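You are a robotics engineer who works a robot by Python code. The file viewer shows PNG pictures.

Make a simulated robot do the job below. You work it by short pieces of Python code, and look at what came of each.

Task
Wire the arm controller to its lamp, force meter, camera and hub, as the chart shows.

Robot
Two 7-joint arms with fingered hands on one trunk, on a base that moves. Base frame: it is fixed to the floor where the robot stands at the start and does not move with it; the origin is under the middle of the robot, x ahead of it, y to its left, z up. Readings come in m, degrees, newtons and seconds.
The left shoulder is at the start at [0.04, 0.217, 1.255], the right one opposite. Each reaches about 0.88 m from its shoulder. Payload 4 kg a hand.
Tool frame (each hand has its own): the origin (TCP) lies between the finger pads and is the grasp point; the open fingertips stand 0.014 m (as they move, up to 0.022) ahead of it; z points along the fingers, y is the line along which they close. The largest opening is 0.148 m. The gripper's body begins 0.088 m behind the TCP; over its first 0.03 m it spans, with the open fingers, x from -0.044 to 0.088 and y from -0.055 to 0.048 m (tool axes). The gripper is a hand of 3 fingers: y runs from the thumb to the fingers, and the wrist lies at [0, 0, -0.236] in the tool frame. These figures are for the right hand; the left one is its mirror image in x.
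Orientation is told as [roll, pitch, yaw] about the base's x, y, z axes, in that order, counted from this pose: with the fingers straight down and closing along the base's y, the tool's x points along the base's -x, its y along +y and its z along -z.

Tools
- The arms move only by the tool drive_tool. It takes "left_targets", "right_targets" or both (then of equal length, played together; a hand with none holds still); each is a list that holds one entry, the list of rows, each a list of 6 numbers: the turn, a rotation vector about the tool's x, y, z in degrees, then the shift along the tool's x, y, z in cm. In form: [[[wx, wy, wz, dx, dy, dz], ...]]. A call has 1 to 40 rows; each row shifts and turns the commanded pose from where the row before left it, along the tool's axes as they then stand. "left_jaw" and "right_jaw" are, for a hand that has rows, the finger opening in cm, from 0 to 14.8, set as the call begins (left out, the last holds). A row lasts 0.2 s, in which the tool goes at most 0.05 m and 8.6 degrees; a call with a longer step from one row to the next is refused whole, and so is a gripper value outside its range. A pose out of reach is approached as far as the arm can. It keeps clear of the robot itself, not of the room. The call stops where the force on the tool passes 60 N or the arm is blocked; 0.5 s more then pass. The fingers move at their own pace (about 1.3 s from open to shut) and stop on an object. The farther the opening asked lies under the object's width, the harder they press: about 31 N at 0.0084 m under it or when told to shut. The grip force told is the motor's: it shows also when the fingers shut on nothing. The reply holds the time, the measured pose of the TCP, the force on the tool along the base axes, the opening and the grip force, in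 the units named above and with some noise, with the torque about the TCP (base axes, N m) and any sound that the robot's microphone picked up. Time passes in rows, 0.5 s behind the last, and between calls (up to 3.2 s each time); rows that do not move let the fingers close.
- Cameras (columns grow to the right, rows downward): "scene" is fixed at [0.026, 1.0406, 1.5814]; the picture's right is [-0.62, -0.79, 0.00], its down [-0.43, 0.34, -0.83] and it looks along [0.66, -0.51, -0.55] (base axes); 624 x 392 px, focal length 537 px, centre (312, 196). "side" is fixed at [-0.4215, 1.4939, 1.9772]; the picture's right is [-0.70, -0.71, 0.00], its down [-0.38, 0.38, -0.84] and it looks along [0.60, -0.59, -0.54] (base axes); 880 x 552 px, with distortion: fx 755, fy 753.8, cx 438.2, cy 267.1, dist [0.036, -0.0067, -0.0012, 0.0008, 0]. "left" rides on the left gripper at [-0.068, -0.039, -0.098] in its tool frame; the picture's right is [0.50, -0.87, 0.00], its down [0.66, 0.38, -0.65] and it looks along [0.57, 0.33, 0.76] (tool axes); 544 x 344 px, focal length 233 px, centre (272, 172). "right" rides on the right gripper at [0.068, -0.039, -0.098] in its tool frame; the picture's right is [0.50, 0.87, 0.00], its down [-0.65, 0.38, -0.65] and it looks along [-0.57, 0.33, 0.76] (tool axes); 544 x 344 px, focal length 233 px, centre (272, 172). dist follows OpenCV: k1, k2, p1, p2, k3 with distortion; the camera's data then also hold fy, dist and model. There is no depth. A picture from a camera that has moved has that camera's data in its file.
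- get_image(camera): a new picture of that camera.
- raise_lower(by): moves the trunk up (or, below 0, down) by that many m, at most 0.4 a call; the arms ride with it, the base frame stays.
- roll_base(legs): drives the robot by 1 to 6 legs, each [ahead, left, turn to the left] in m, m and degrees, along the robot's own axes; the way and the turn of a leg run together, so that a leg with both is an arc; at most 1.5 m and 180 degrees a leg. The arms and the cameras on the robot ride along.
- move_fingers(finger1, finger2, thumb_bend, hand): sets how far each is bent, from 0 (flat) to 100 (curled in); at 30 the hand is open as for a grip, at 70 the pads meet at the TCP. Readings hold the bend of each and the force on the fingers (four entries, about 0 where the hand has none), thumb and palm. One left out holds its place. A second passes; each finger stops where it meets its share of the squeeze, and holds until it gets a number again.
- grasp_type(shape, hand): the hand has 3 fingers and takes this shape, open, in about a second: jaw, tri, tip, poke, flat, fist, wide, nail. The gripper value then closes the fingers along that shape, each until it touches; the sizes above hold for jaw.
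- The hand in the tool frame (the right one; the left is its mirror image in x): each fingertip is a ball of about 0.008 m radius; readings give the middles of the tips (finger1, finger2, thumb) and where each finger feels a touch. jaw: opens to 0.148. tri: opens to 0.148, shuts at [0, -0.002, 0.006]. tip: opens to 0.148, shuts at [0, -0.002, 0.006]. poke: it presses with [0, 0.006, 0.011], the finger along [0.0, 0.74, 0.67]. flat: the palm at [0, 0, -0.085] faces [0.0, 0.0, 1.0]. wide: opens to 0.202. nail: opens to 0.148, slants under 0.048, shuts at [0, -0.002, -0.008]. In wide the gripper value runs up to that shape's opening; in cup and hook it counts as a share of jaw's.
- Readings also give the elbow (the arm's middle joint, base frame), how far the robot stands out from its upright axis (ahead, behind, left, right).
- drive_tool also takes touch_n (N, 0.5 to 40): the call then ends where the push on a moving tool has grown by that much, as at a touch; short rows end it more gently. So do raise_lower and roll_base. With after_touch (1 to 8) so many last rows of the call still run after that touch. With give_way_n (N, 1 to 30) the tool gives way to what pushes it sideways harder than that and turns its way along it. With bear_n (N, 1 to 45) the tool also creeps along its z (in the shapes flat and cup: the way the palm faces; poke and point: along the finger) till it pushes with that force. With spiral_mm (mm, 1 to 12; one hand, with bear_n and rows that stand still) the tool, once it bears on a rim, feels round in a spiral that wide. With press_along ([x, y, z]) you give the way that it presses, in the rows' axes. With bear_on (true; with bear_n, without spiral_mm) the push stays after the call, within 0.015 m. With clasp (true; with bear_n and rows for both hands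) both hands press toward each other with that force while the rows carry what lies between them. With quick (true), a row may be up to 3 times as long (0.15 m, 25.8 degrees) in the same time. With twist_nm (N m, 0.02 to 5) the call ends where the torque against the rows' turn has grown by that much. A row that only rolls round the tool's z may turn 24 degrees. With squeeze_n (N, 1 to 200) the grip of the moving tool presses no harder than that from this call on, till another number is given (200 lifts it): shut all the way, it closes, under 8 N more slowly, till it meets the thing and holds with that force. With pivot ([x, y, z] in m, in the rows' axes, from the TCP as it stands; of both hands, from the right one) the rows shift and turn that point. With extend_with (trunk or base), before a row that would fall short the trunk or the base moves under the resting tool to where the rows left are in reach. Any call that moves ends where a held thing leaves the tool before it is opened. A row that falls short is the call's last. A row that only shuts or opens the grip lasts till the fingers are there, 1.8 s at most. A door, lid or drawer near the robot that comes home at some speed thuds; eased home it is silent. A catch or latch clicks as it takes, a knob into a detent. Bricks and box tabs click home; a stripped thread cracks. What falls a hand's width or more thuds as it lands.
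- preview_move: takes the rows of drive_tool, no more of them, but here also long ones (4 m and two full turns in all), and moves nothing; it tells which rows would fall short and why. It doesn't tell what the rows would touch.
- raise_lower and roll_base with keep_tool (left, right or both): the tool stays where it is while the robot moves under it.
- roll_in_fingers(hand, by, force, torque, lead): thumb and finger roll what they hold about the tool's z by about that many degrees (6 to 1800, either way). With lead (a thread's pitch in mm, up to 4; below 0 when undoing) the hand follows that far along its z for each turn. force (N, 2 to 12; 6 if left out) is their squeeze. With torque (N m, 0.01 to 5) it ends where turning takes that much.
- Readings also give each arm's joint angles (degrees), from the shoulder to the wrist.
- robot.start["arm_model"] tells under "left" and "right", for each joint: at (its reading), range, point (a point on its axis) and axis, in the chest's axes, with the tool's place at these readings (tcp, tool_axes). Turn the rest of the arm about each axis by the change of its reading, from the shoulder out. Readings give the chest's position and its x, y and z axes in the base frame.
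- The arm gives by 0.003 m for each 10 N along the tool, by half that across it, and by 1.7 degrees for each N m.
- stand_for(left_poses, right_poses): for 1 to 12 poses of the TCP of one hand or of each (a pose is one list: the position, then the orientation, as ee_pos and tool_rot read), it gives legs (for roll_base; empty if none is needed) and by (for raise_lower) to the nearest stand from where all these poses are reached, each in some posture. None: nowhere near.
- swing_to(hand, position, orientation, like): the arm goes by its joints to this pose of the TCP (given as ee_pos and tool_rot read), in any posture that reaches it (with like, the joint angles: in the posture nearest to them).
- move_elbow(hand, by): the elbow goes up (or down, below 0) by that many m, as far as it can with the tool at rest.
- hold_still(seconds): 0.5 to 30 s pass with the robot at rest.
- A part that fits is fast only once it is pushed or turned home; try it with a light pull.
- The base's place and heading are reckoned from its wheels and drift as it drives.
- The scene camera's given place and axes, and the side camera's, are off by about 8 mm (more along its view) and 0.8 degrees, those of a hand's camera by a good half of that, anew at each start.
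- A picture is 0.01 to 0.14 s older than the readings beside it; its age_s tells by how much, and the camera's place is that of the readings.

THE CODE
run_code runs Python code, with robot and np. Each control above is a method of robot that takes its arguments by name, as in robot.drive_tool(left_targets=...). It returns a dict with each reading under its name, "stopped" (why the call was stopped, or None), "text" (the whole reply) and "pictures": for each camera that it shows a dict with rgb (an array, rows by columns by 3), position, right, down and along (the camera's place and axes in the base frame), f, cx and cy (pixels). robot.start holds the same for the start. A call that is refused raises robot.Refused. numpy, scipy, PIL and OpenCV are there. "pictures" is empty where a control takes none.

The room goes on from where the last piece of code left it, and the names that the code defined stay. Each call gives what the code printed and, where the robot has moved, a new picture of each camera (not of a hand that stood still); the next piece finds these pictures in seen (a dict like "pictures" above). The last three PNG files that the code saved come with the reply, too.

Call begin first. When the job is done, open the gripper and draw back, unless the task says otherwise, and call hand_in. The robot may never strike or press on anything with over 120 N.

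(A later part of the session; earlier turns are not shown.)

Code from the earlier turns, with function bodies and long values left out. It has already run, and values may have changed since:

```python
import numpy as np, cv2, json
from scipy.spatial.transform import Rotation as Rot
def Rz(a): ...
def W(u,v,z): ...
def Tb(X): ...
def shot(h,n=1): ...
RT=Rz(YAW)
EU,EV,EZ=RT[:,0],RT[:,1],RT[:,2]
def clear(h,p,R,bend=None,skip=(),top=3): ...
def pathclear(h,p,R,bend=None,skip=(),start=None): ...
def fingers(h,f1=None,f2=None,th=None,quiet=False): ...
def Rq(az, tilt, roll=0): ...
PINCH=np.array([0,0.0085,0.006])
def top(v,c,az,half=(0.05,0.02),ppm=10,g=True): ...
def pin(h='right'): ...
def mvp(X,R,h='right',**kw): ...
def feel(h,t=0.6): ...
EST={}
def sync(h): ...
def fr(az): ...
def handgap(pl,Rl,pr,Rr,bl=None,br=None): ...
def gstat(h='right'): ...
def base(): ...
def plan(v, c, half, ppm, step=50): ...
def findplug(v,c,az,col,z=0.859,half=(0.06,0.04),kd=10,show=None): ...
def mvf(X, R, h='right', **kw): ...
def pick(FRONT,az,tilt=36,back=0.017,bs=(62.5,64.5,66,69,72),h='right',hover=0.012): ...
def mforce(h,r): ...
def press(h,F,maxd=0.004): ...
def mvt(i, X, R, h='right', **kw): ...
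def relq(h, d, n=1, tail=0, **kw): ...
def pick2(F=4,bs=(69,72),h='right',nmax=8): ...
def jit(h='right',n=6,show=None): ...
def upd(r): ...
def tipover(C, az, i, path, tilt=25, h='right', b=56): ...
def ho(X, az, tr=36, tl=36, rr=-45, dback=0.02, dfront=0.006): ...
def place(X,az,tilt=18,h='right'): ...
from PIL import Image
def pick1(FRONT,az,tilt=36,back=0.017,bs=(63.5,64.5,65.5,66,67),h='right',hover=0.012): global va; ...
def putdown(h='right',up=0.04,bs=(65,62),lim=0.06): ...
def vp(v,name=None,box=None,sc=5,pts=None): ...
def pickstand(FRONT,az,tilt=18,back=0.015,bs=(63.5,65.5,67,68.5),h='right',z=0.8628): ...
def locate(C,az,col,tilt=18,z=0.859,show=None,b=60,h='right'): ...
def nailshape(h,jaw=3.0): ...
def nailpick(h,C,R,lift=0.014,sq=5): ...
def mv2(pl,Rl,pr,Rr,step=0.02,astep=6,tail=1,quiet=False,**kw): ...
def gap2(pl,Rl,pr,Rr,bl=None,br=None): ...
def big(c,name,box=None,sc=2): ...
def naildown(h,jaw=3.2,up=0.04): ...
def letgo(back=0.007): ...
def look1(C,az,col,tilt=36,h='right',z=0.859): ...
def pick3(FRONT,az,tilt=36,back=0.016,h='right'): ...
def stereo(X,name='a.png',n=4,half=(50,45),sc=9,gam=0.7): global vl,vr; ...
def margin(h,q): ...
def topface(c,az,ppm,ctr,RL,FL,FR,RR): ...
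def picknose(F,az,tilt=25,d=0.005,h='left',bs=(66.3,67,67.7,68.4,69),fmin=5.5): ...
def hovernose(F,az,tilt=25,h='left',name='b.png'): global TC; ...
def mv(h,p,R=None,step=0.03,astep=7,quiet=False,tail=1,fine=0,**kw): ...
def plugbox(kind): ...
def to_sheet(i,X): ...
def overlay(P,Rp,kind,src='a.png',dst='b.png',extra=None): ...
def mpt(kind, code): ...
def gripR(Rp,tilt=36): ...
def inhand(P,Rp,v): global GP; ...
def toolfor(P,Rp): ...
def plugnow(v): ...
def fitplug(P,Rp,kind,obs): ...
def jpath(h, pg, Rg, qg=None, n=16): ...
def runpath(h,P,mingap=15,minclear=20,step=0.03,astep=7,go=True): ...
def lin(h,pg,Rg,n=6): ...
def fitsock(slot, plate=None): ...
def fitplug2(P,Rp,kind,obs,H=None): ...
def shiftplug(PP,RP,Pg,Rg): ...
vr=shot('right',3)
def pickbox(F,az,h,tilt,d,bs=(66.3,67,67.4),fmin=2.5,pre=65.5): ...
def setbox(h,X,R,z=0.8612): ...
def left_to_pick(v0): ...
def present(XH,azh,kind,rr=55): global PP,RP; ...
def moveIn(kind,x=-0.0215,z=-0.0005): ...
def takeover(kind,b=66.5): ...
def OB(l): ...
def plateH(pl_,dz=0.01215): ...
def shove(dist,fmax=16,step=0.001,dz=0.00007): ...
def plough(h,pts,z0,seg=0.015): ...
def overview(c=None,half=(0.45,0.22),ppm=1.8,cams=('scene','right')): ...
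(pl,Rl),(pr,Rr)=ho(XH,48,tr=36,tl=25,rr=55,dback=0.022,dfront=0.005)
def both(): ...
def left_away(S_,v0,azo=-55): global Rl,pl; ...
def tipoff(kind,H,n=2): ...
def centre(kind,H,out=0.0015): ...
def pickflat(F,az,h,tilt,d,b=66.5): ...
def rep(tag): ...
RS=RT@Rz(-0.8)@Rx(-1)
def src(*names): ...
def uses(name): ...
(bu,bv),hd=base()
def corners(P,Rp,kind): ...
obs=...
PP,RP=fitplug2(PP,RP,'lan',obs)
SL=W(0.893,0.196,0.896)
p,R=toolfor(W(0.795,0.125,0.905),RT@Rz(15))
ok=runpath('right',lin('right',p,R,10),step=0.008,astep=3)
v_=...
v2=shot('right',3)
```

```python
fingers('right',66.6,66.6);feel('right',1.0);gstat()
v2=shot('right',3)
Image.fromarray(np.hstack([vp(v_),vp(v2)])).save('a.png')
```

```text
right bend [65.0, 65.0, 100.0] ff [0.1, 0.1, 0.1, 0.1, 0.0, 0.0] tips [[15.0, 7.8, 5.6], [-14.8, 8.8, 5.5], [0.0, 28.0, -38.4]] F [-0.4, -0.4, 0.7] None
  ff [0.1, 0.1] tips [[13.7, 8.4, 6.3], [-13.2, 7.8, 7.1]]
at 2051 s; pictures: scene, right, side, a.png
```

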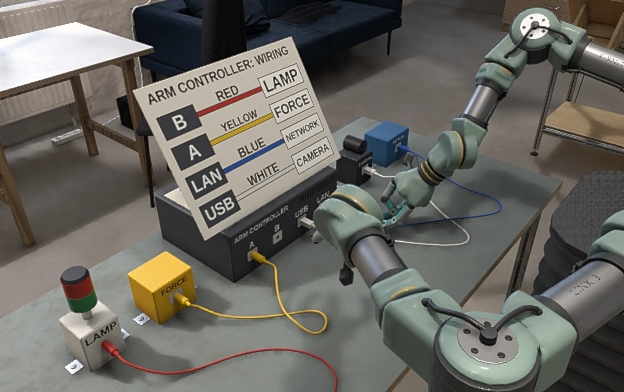

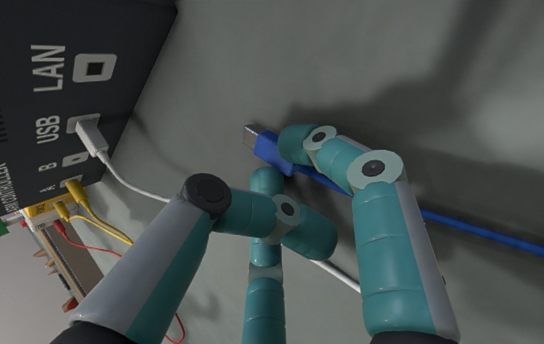

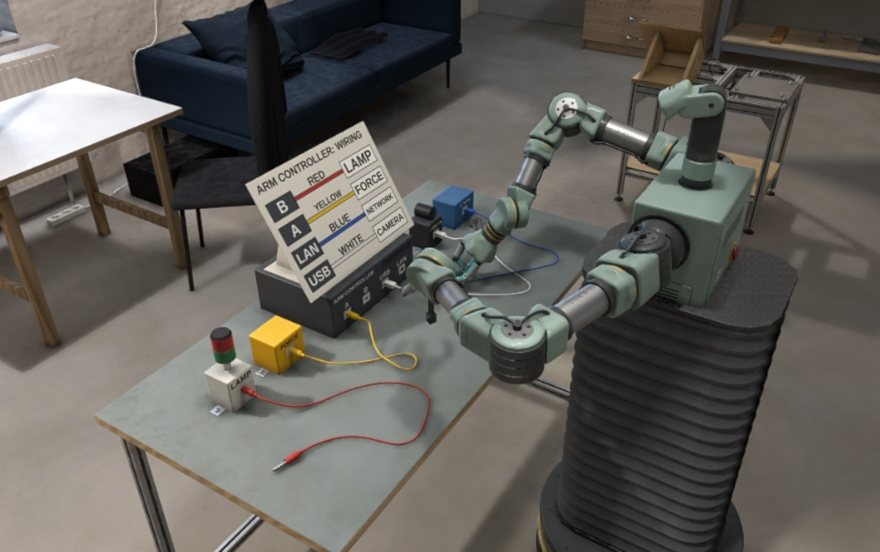

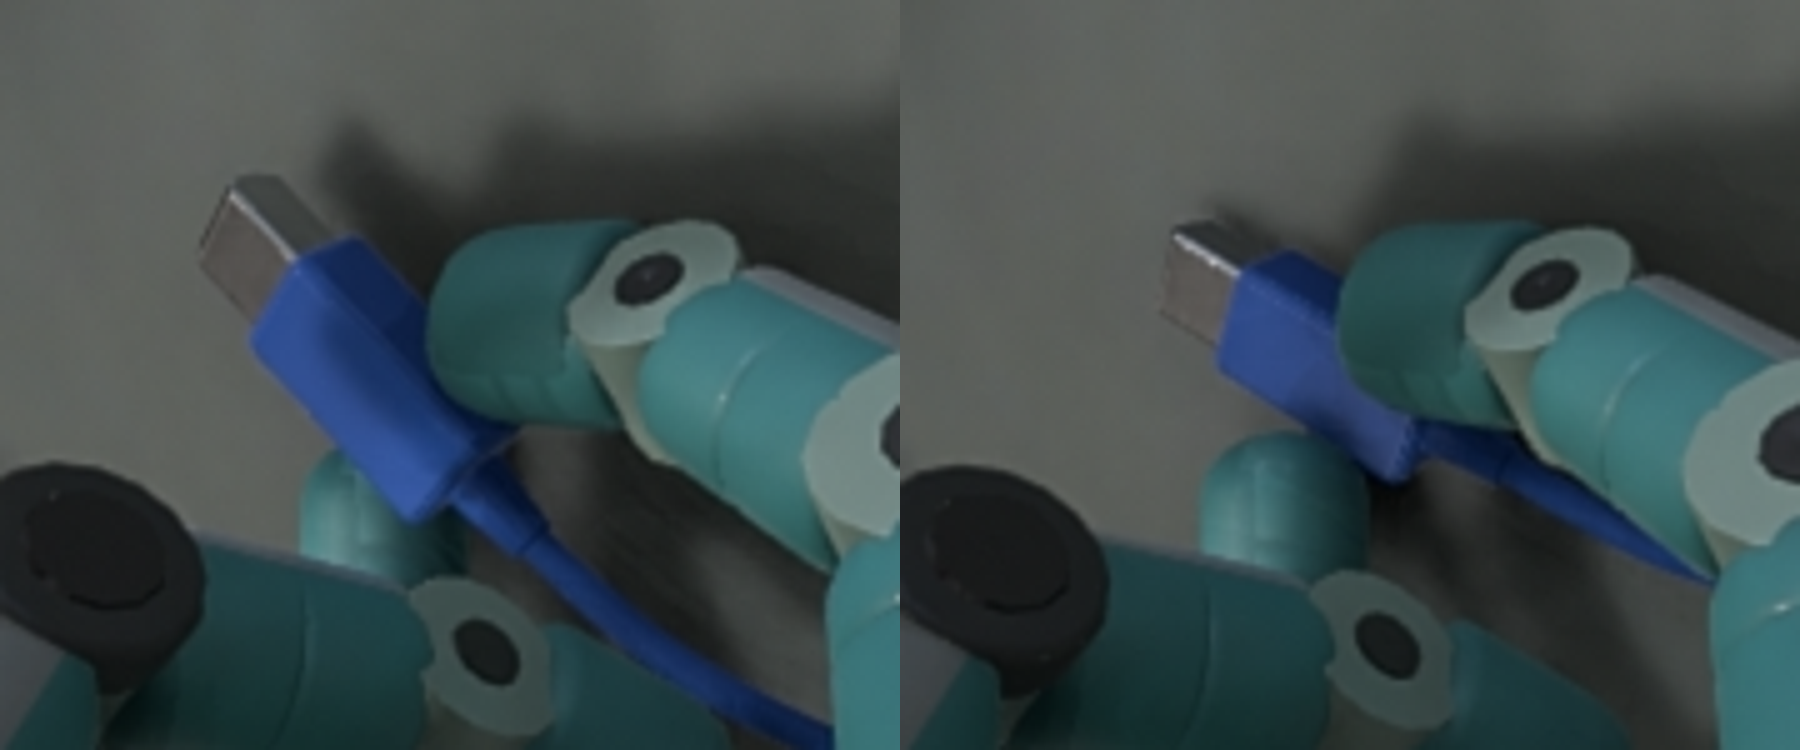

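```python
relq('right',[0,0,0.008],3,tail=1);fingers('right',60,60,quiet=True)
Fb=W(0.795,0.125,0.857);azb=28
R=Rq(azb,33);X=Fb+fr(azb)@[-0.034,-0.008,0.040]
print(pathclear('right',X-R@PINCH,R,skip=('table',)))
relq('right',[0,0,0.015],3)
mvf(X,R,'right',tail=2,step=0.01,astep=3)
TC=(np.array([Fb[0],Fb[1],0.8617]),azb,14,(700,420))
v_=shot('right',3)
Image.fromarray(top(v_,TC[0],azb,(0.05,0.03),14)).save('b.png')
```

```text
('plugC/cam', 108.4)
right t 2055.8 uvz [0.772  0.1029 0.9077] F [ 0.5 -0.3  0.2] err mm [-0.2 -0.9  1. ] deg [ 0. -0.  0.] stop None
at 2056 s; pictures: scene, right, side, b.png
```

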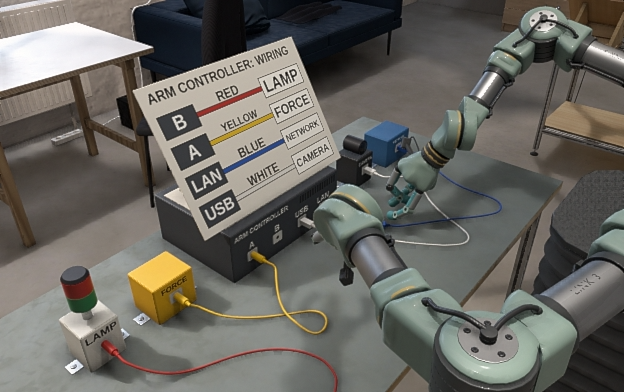

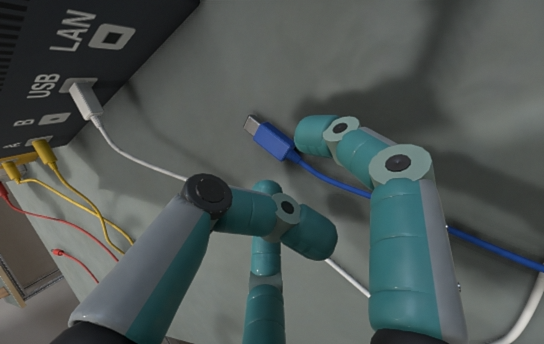

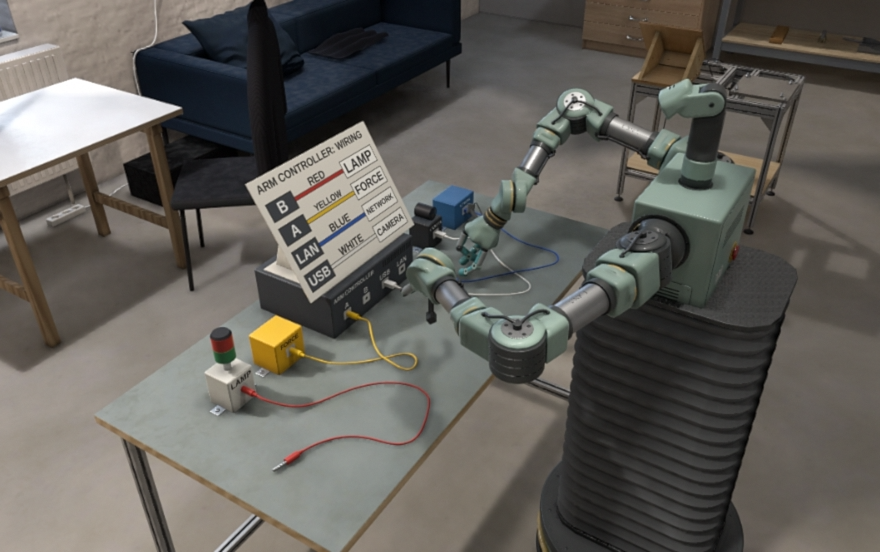

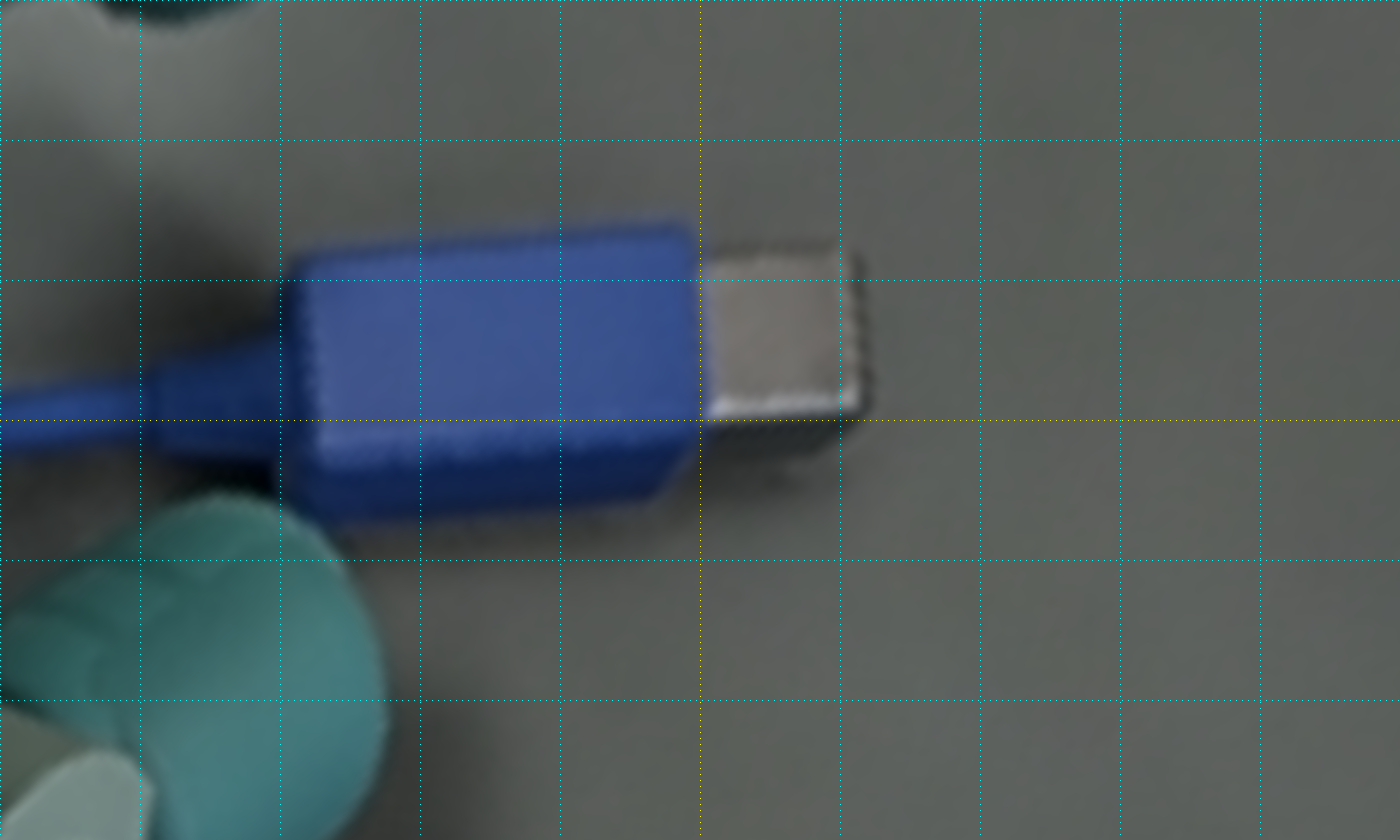

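```python
Fb,azb=topface(*TC,(297,258),(692,222),(708,432),(312,472))
ok=pickflat(Fb,azb,'right',33,0.021,66.4);print(ok)
```

```text
front [0.7919 0.1309 0.8617] az 33.5 len 28.4 wid 15.0
('plugC/cam', 92.2)
[0.7749 0.1182 0.8645]  ff [0.1, 0.1] tips [[20.2, 11.0, 5.9], [-19.5, 11.1, 5.4]] 
  ff [0.0, 0.2] tips [[16.7, 10.0, 6.0], [-17.3, 9.2, 6.5]] 
touch 6 [-0.3 -0.3  0.5] [0.7743 0.1185 0.8591]
[0.7765 0.1183 0.8607]  ff [0.0, 0.1] tips [[16.8, 8.2, 5.9], [-16.8, 9.3, 6.2]] 
  ff [4.6, 4.8] tips [[14.0, 7.9, 5.9], [-13.0, 6.8, 6.3]] contact dz mm [-0.1 -0.1]
lifted  ff [4.9, 5.0] tips [[14.6, 7.0, 5.8], [-14.1, 6.9, 6.2]] contact dz mm [-0.7  0.7]
True
at 2072 s; pictures: scene, right, side, pick.png
```

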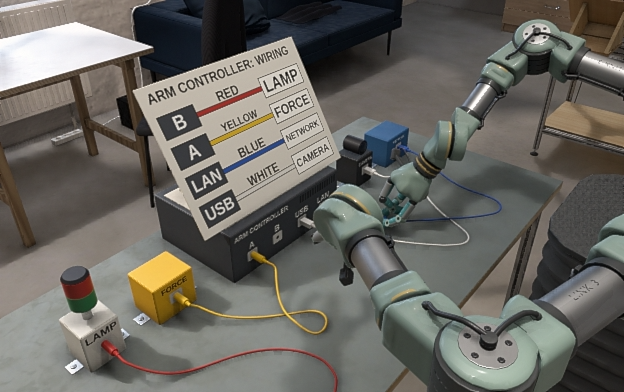

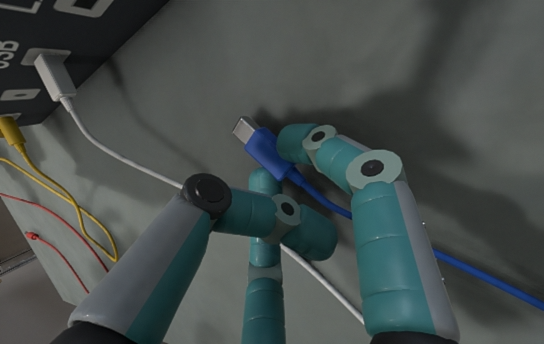

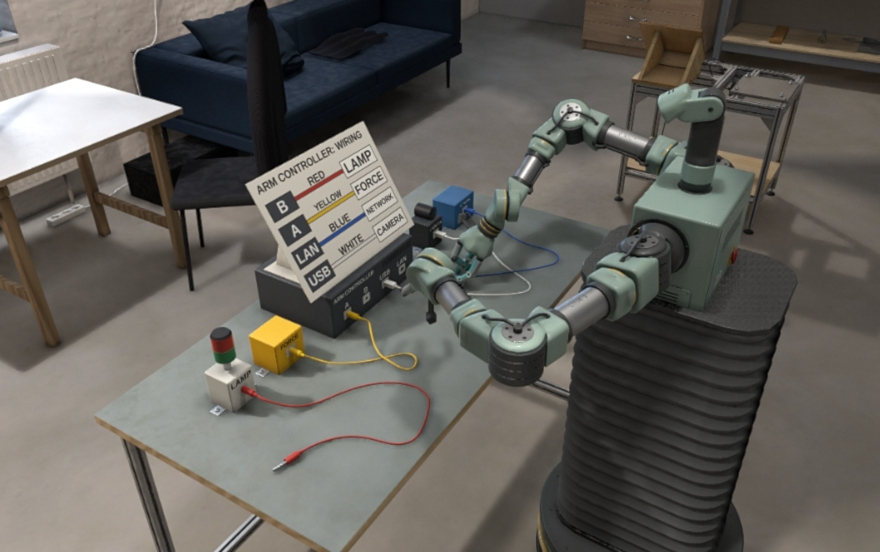

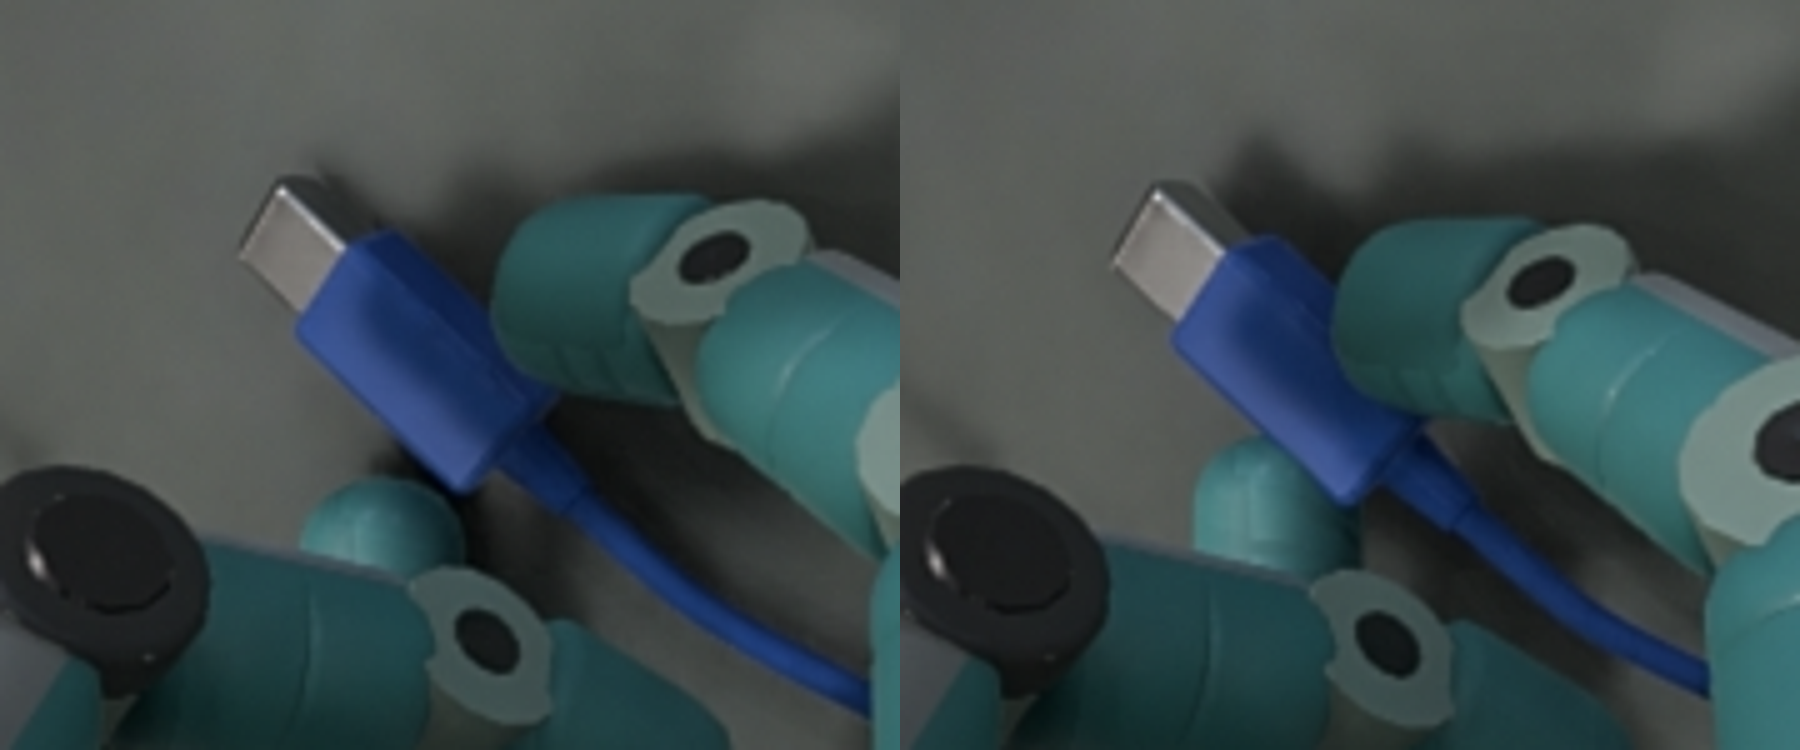

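```python
relq('right',[0,0,-0.005],3,tail=2);print(Tb(pin()[0]));gstat()
v_=shot('right',3)
fingers('right',69,69);feel('right',1.0);gstat();feel('right',2.0);gstat()
v2=shot('right',3)
Image.fromarray(np.hstack([vp(v_),vp(v2)])).save('a.png')
```

```text
[0.7748 0.1191 0.868 ]
  ff [5.0, 4.8] tips [[14.6, 7.0, 5.8], [-14.1, 6.9, 6.2]] contact dz mm [-0.2  0.2]
right bend [64.0, 66.0, 99.0] ff [10.4, 10.4, 0.1, 0.0, 0.1, 0.1] tips [[14.5, 4.8, 9.7], [-11.8, 5.2, 10.1], [0.0, 28.0, -38.4]] F [0.9, 0.1, -0.1] None
  ff [10.5, 10.4] tips [[13.8, 4.1, 9.6], [-12.7, 5.4, 8.2]] contact dz mm [-0.2 -1.2]
  ff [10.5, 10.6] tips [[13.8, 4.1, 9.6], [-12.7, 5.4, 8.2]] contact dz mm [ 0.  -1.1]
at 2078 s; pictures: scene, right, side, a.png
```

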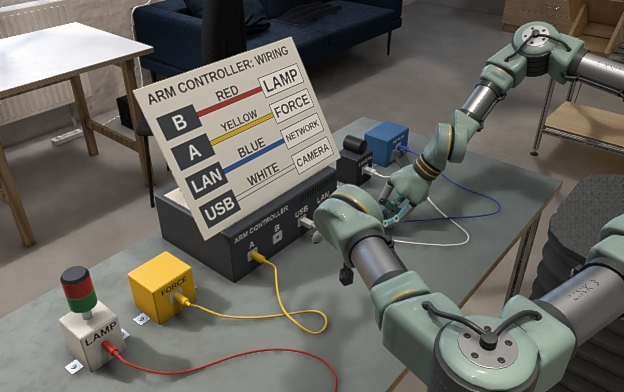

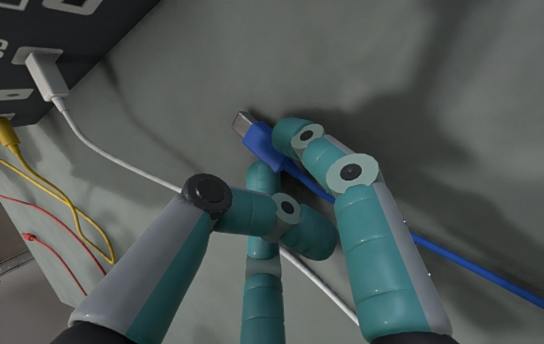

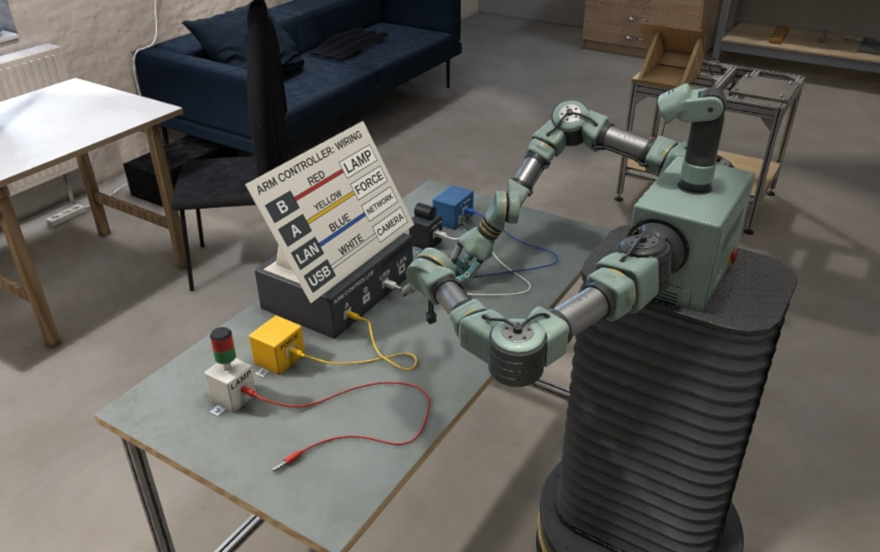

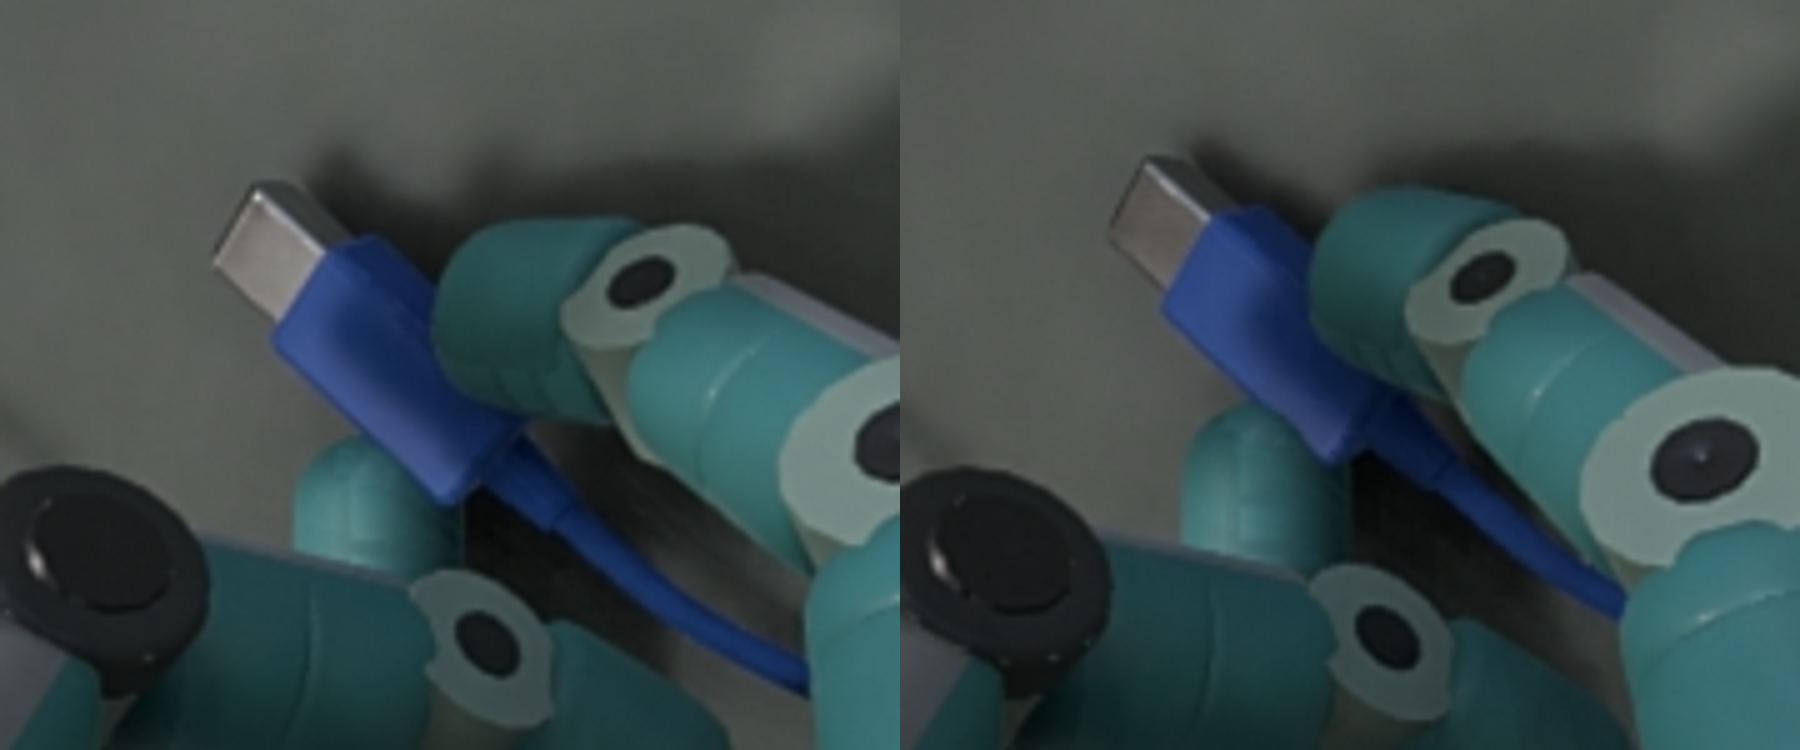

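```python
Rk=Rq(azb,33);pk=W(0.7765,0.1183,0.8607)-Rk@PINCH;Pk=np.array([Fb[0],Fb[1],0.856])
GP=(Rk.T@(Pk-pk)+[0,-0.001,0.005],Rk.T@fr(azb))
relq('right',[0,0,0.03],6,tail=1);sync('right')
p,R=toolfor(SL-EU*0.036,RT)
ok=runpath('right',lin('right',p,R,10),step=0.008,astep=3,minclear=15);gstat()
if ok and runpath('left',lin('left',pl,Rl)):
    stereo(SL-EU*0.026,half=(50,45),sc=9);PP,RP=plugnow(vr);overlay(PP,RP,'lan',extra=[SL]);corners(PP,RP,'lan')
```

```text
gap 111 clear ('plugU/f2', 35.7) 20 rows; every row is in reach
at [0.8375 0.1927 0.9136] err [-0.  -1.3 -0.4] [99.5, -12.7, -119.8, 66.2, 95.1, -69.1, -72.8]
  ff [10.5, 10.5] tips [[13.8, 4.1, 9.6], [-12.7, 5.4, 8.2]] contact dz mm [-0.  -1.5]
gap 34 clear ('ctrl/th', 37.0) 6 rows; every row is in reach
at [0.807  0.2938 0.9658] err [-1.4 -0.1 -0.2] [75.8, 60.1, -81.8, 94.2, -78.5, 44.8, 69.4]
r++ L(727, 410) R(1051, -69)  r+- L(727, 522) R(981, -14)  r-+ L(785, 379) R(932, 80)  r-- L(786, 485) R(866, 128)
f++ L(494, 372) R(1343, 203)  f+- L(494, 477) R(1258, 241)  f-+ L(562, 345) R(1245, 364)  f-- L(562, 444) R(1161, 394)
t++ L(418, 372) R(1430, 328)  t+- L(418, 441) R(1369, 348)  t-+ L(474, 351) R(1358, 457)  t-- L(473, 417) R(1297, 474)
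at 2086 s; pictures: scene, right, left, side, a.png, b.png
```

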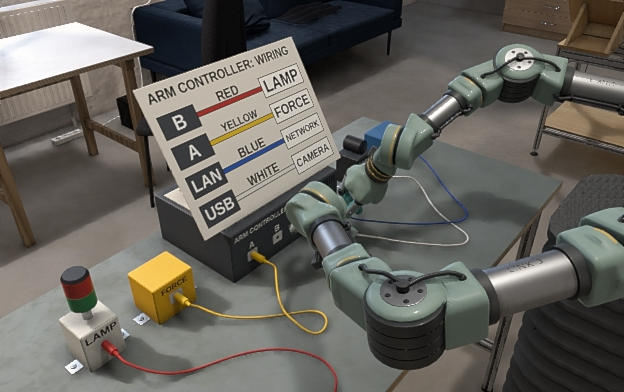

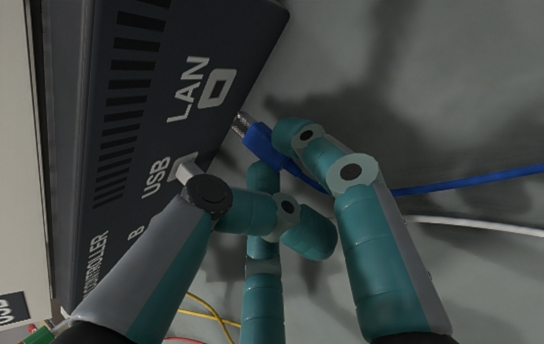

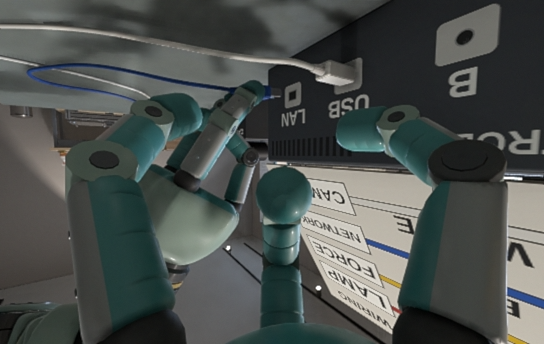

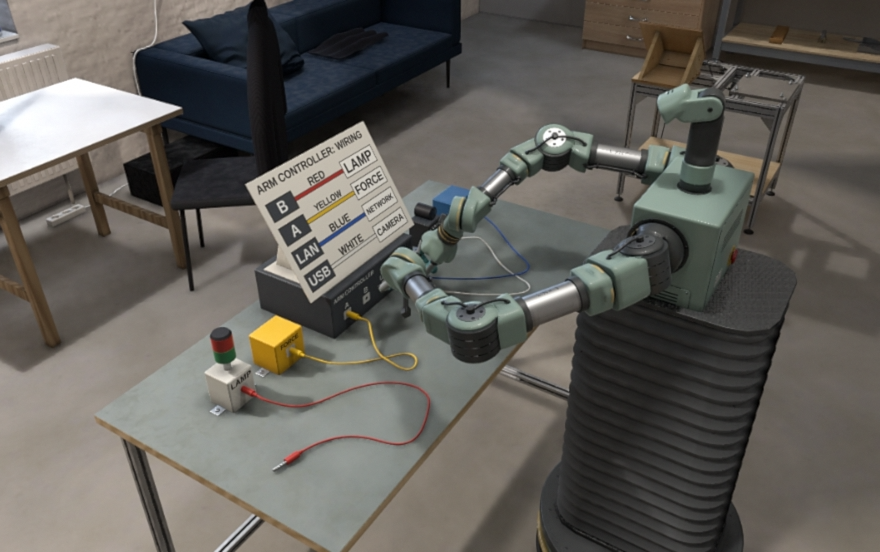

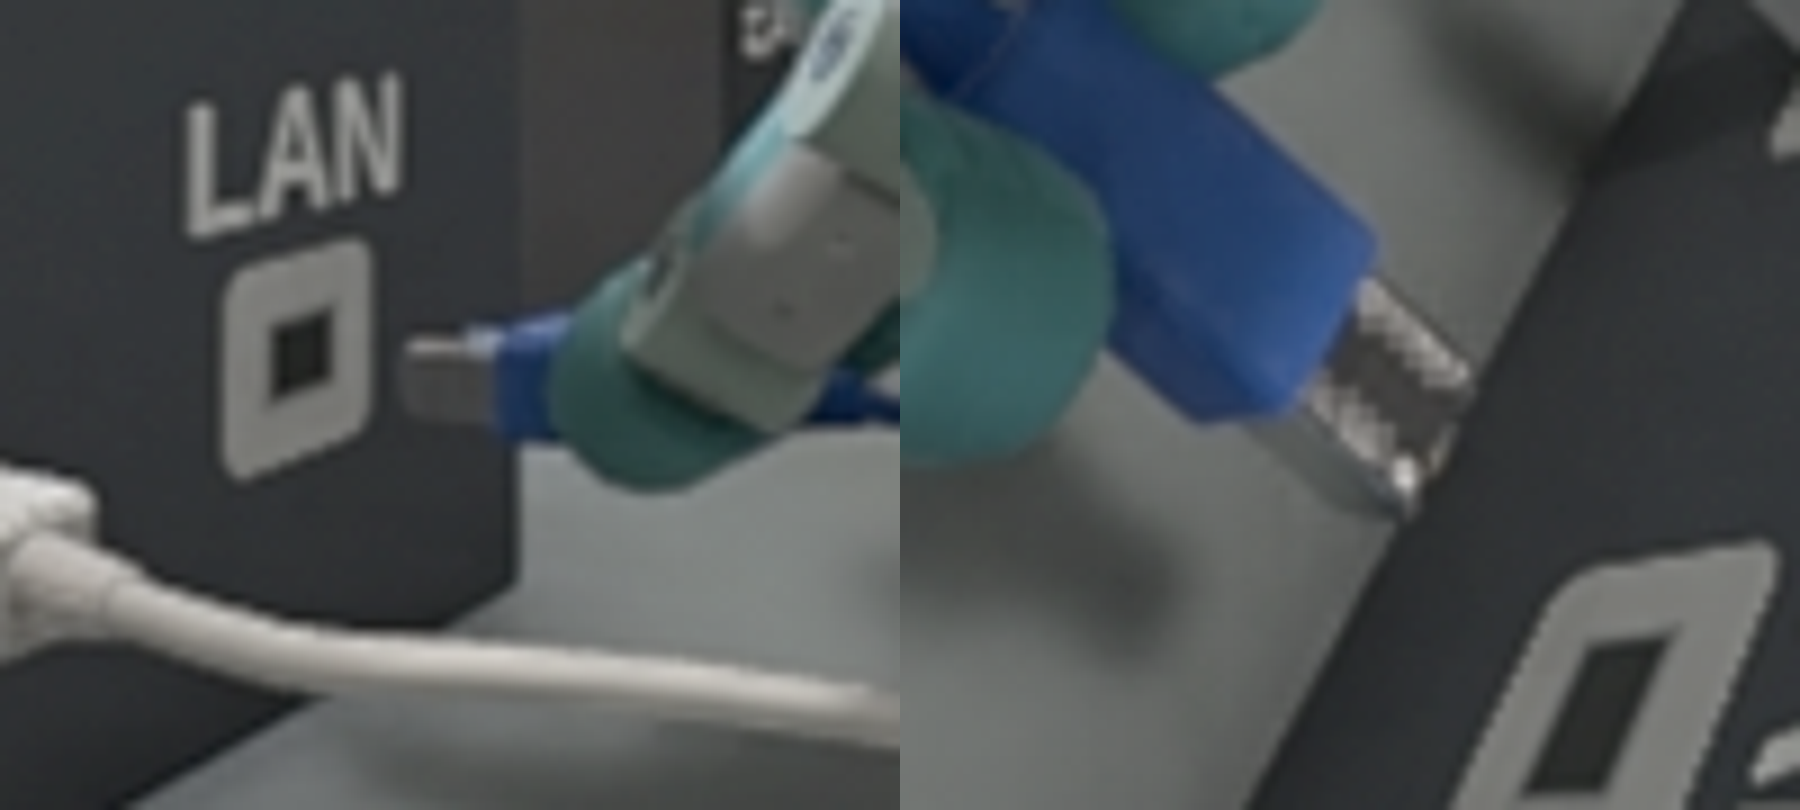

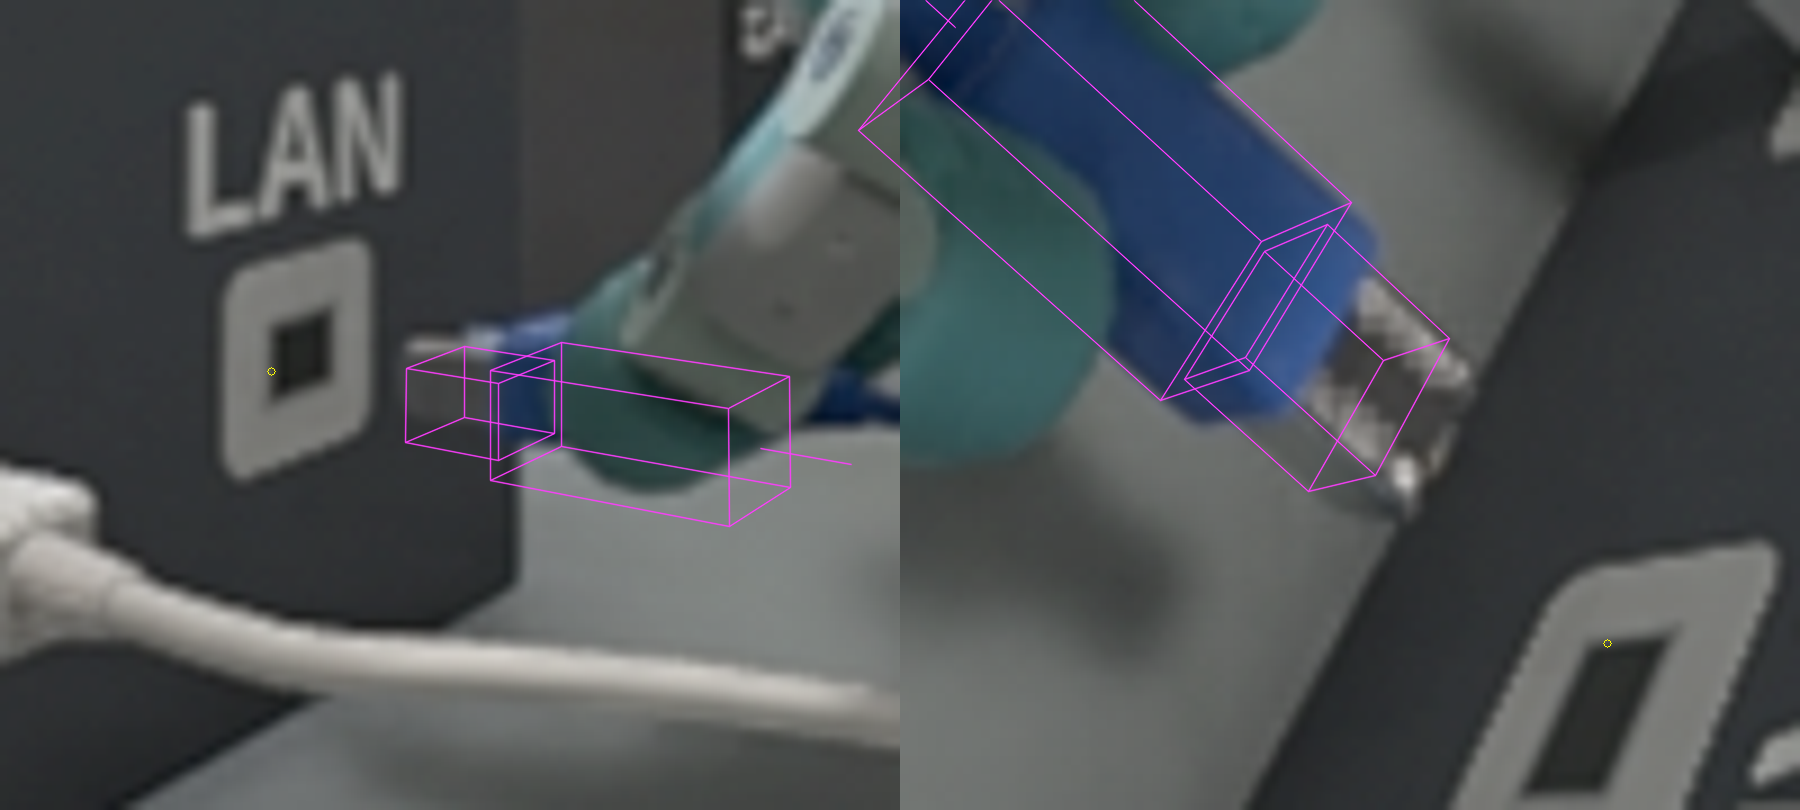

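```python
H=fitsock([((269,325),(1682,626)),((335,300),(1607,791)),((335,382),(1522,795)),((269,407),(1592,640))])
obs=OB([('f++',(497,338)),('f+-',(497,440)),('f-+',(565,310)),('t++',(412,350)),('t+-',(412,415)),('f++',(1383,240)),('f-+',(1283,413)),('f--',(1198,425)),('t++',(1470,368)),('t-+',(1403,488)),('r-+',(958,100))])
PP,RP=fitplug2(PP,RP,'lan',obs,H);inhand(PP,RP,vr)
overlay(PP,RP,'lan',dst='c.png',extra=[H])
p,R=shiftplug(PP,RP,H-EU*0.020,RS)
print(np.degrees(Rot.from_matrix(R@EST['right'][1].T).as_rotvec()).round(1),Tb(p-EST['right'][0]),clear('right',p,R),handgap(*EST['left'],p,R))
```

```text
slot [0.8933 0.1906 0.8975] w 13.1 h 9.6 epi [0.71 0.59 0.52 0.02]
epi mm -1.0 scale 1.019 res px [-0.4  0.1 -0.2  0.5 -0.5  0.5  0.5 -0.8  0.6 -0.3  0.2 -0.8  0.2 -1.  -0.6  0.4  0.2 -0.6 -0.4  1.3  0.4  0.5]
plug roll,pitch,yaw [0.6 1.4 0.1] tip-slot mm [-22.3   4.3   2.1]
plug in nominal grip frame: pinch at mm [-25.5   0.1   4.5] turn deg [ 0.3 -1.5  0.2]
[-1.2 -1.7 -0.9] [ 0.014  -0.0036 -0.0029] [('plugU/f2', 29.6), ('ctrl/th', 32.8), ('ctrl/f2', 36.7)] 42
at 2086 s; pictures: c.png
```

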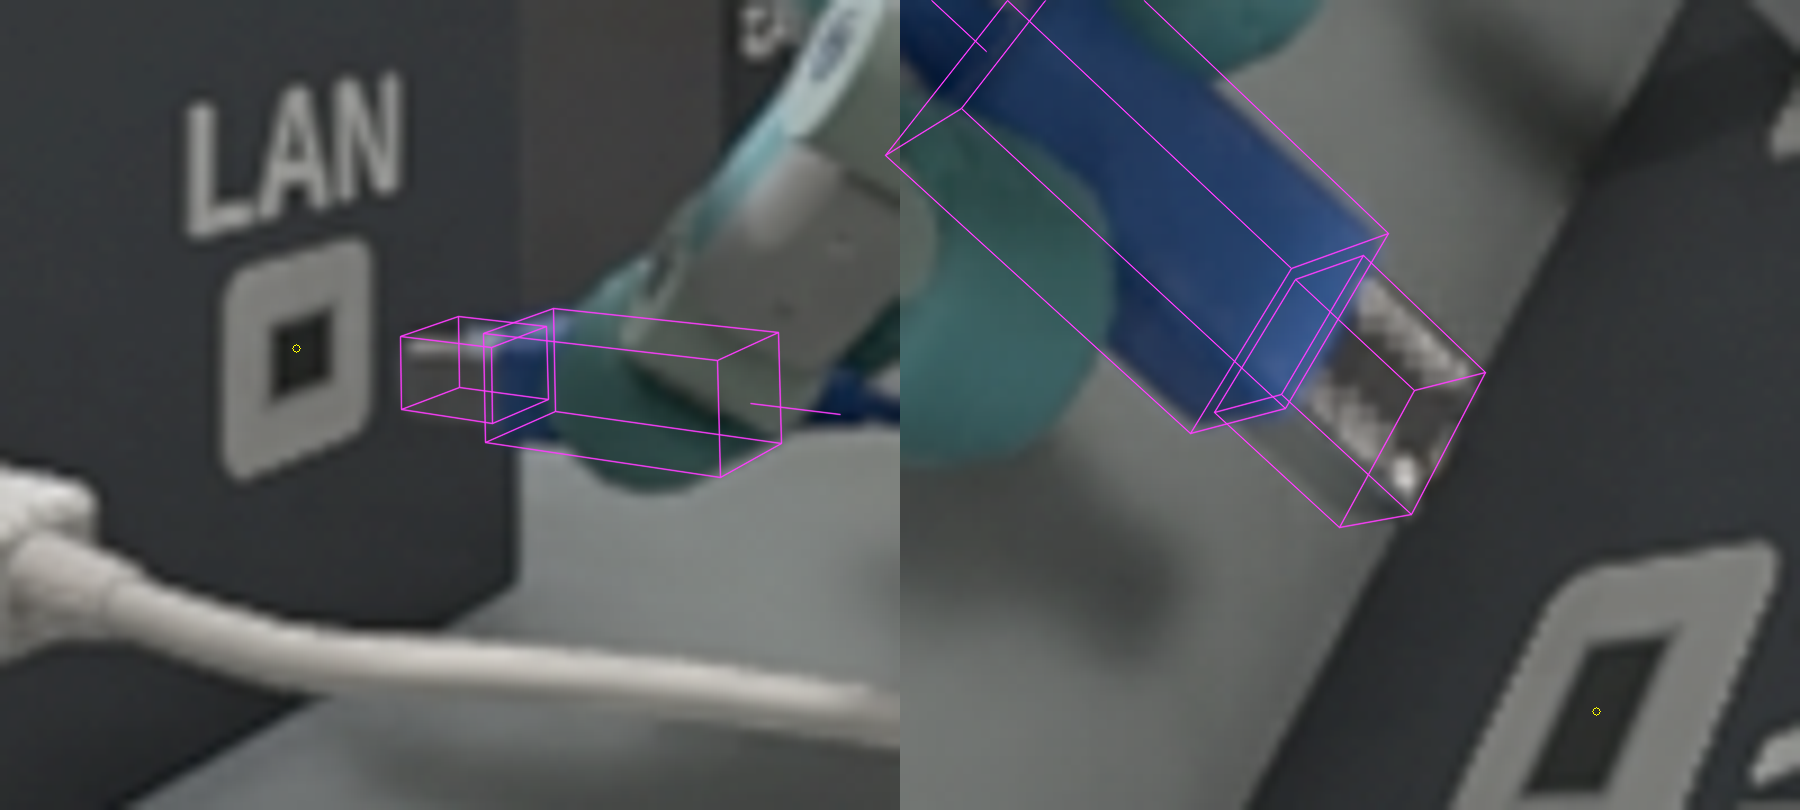

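```python
mv('right',p,R,step=0.003,astep=1,tail=3,touch_n=2);gstat()
stereo(H-EU*0.016,half=(48,45),sc=9,gam=0.6)
PP,RP=plugnow(vr);overlay(PP,RP,'lan',extra=[H]);print(tipoff('lan',H))
```

```text
right t 2087.4 uvz [0.852  0.1893 0.911 ] F [ 0.7  0.  -0.1] err mm [0.5 0.2 0.3] deg [-0.1 -0.1 -0. ] stop None
  ff [10.5, 10.6] tips [[13.8, 4.1, 9.6], [-12.7, 5.4, 8.2]] contact dz mm [-0.6 -0.8]
[-0.0069 -0.0025 -0.0009]
at 2087 s; pictures: scene, right, side, a.png, b.png
```

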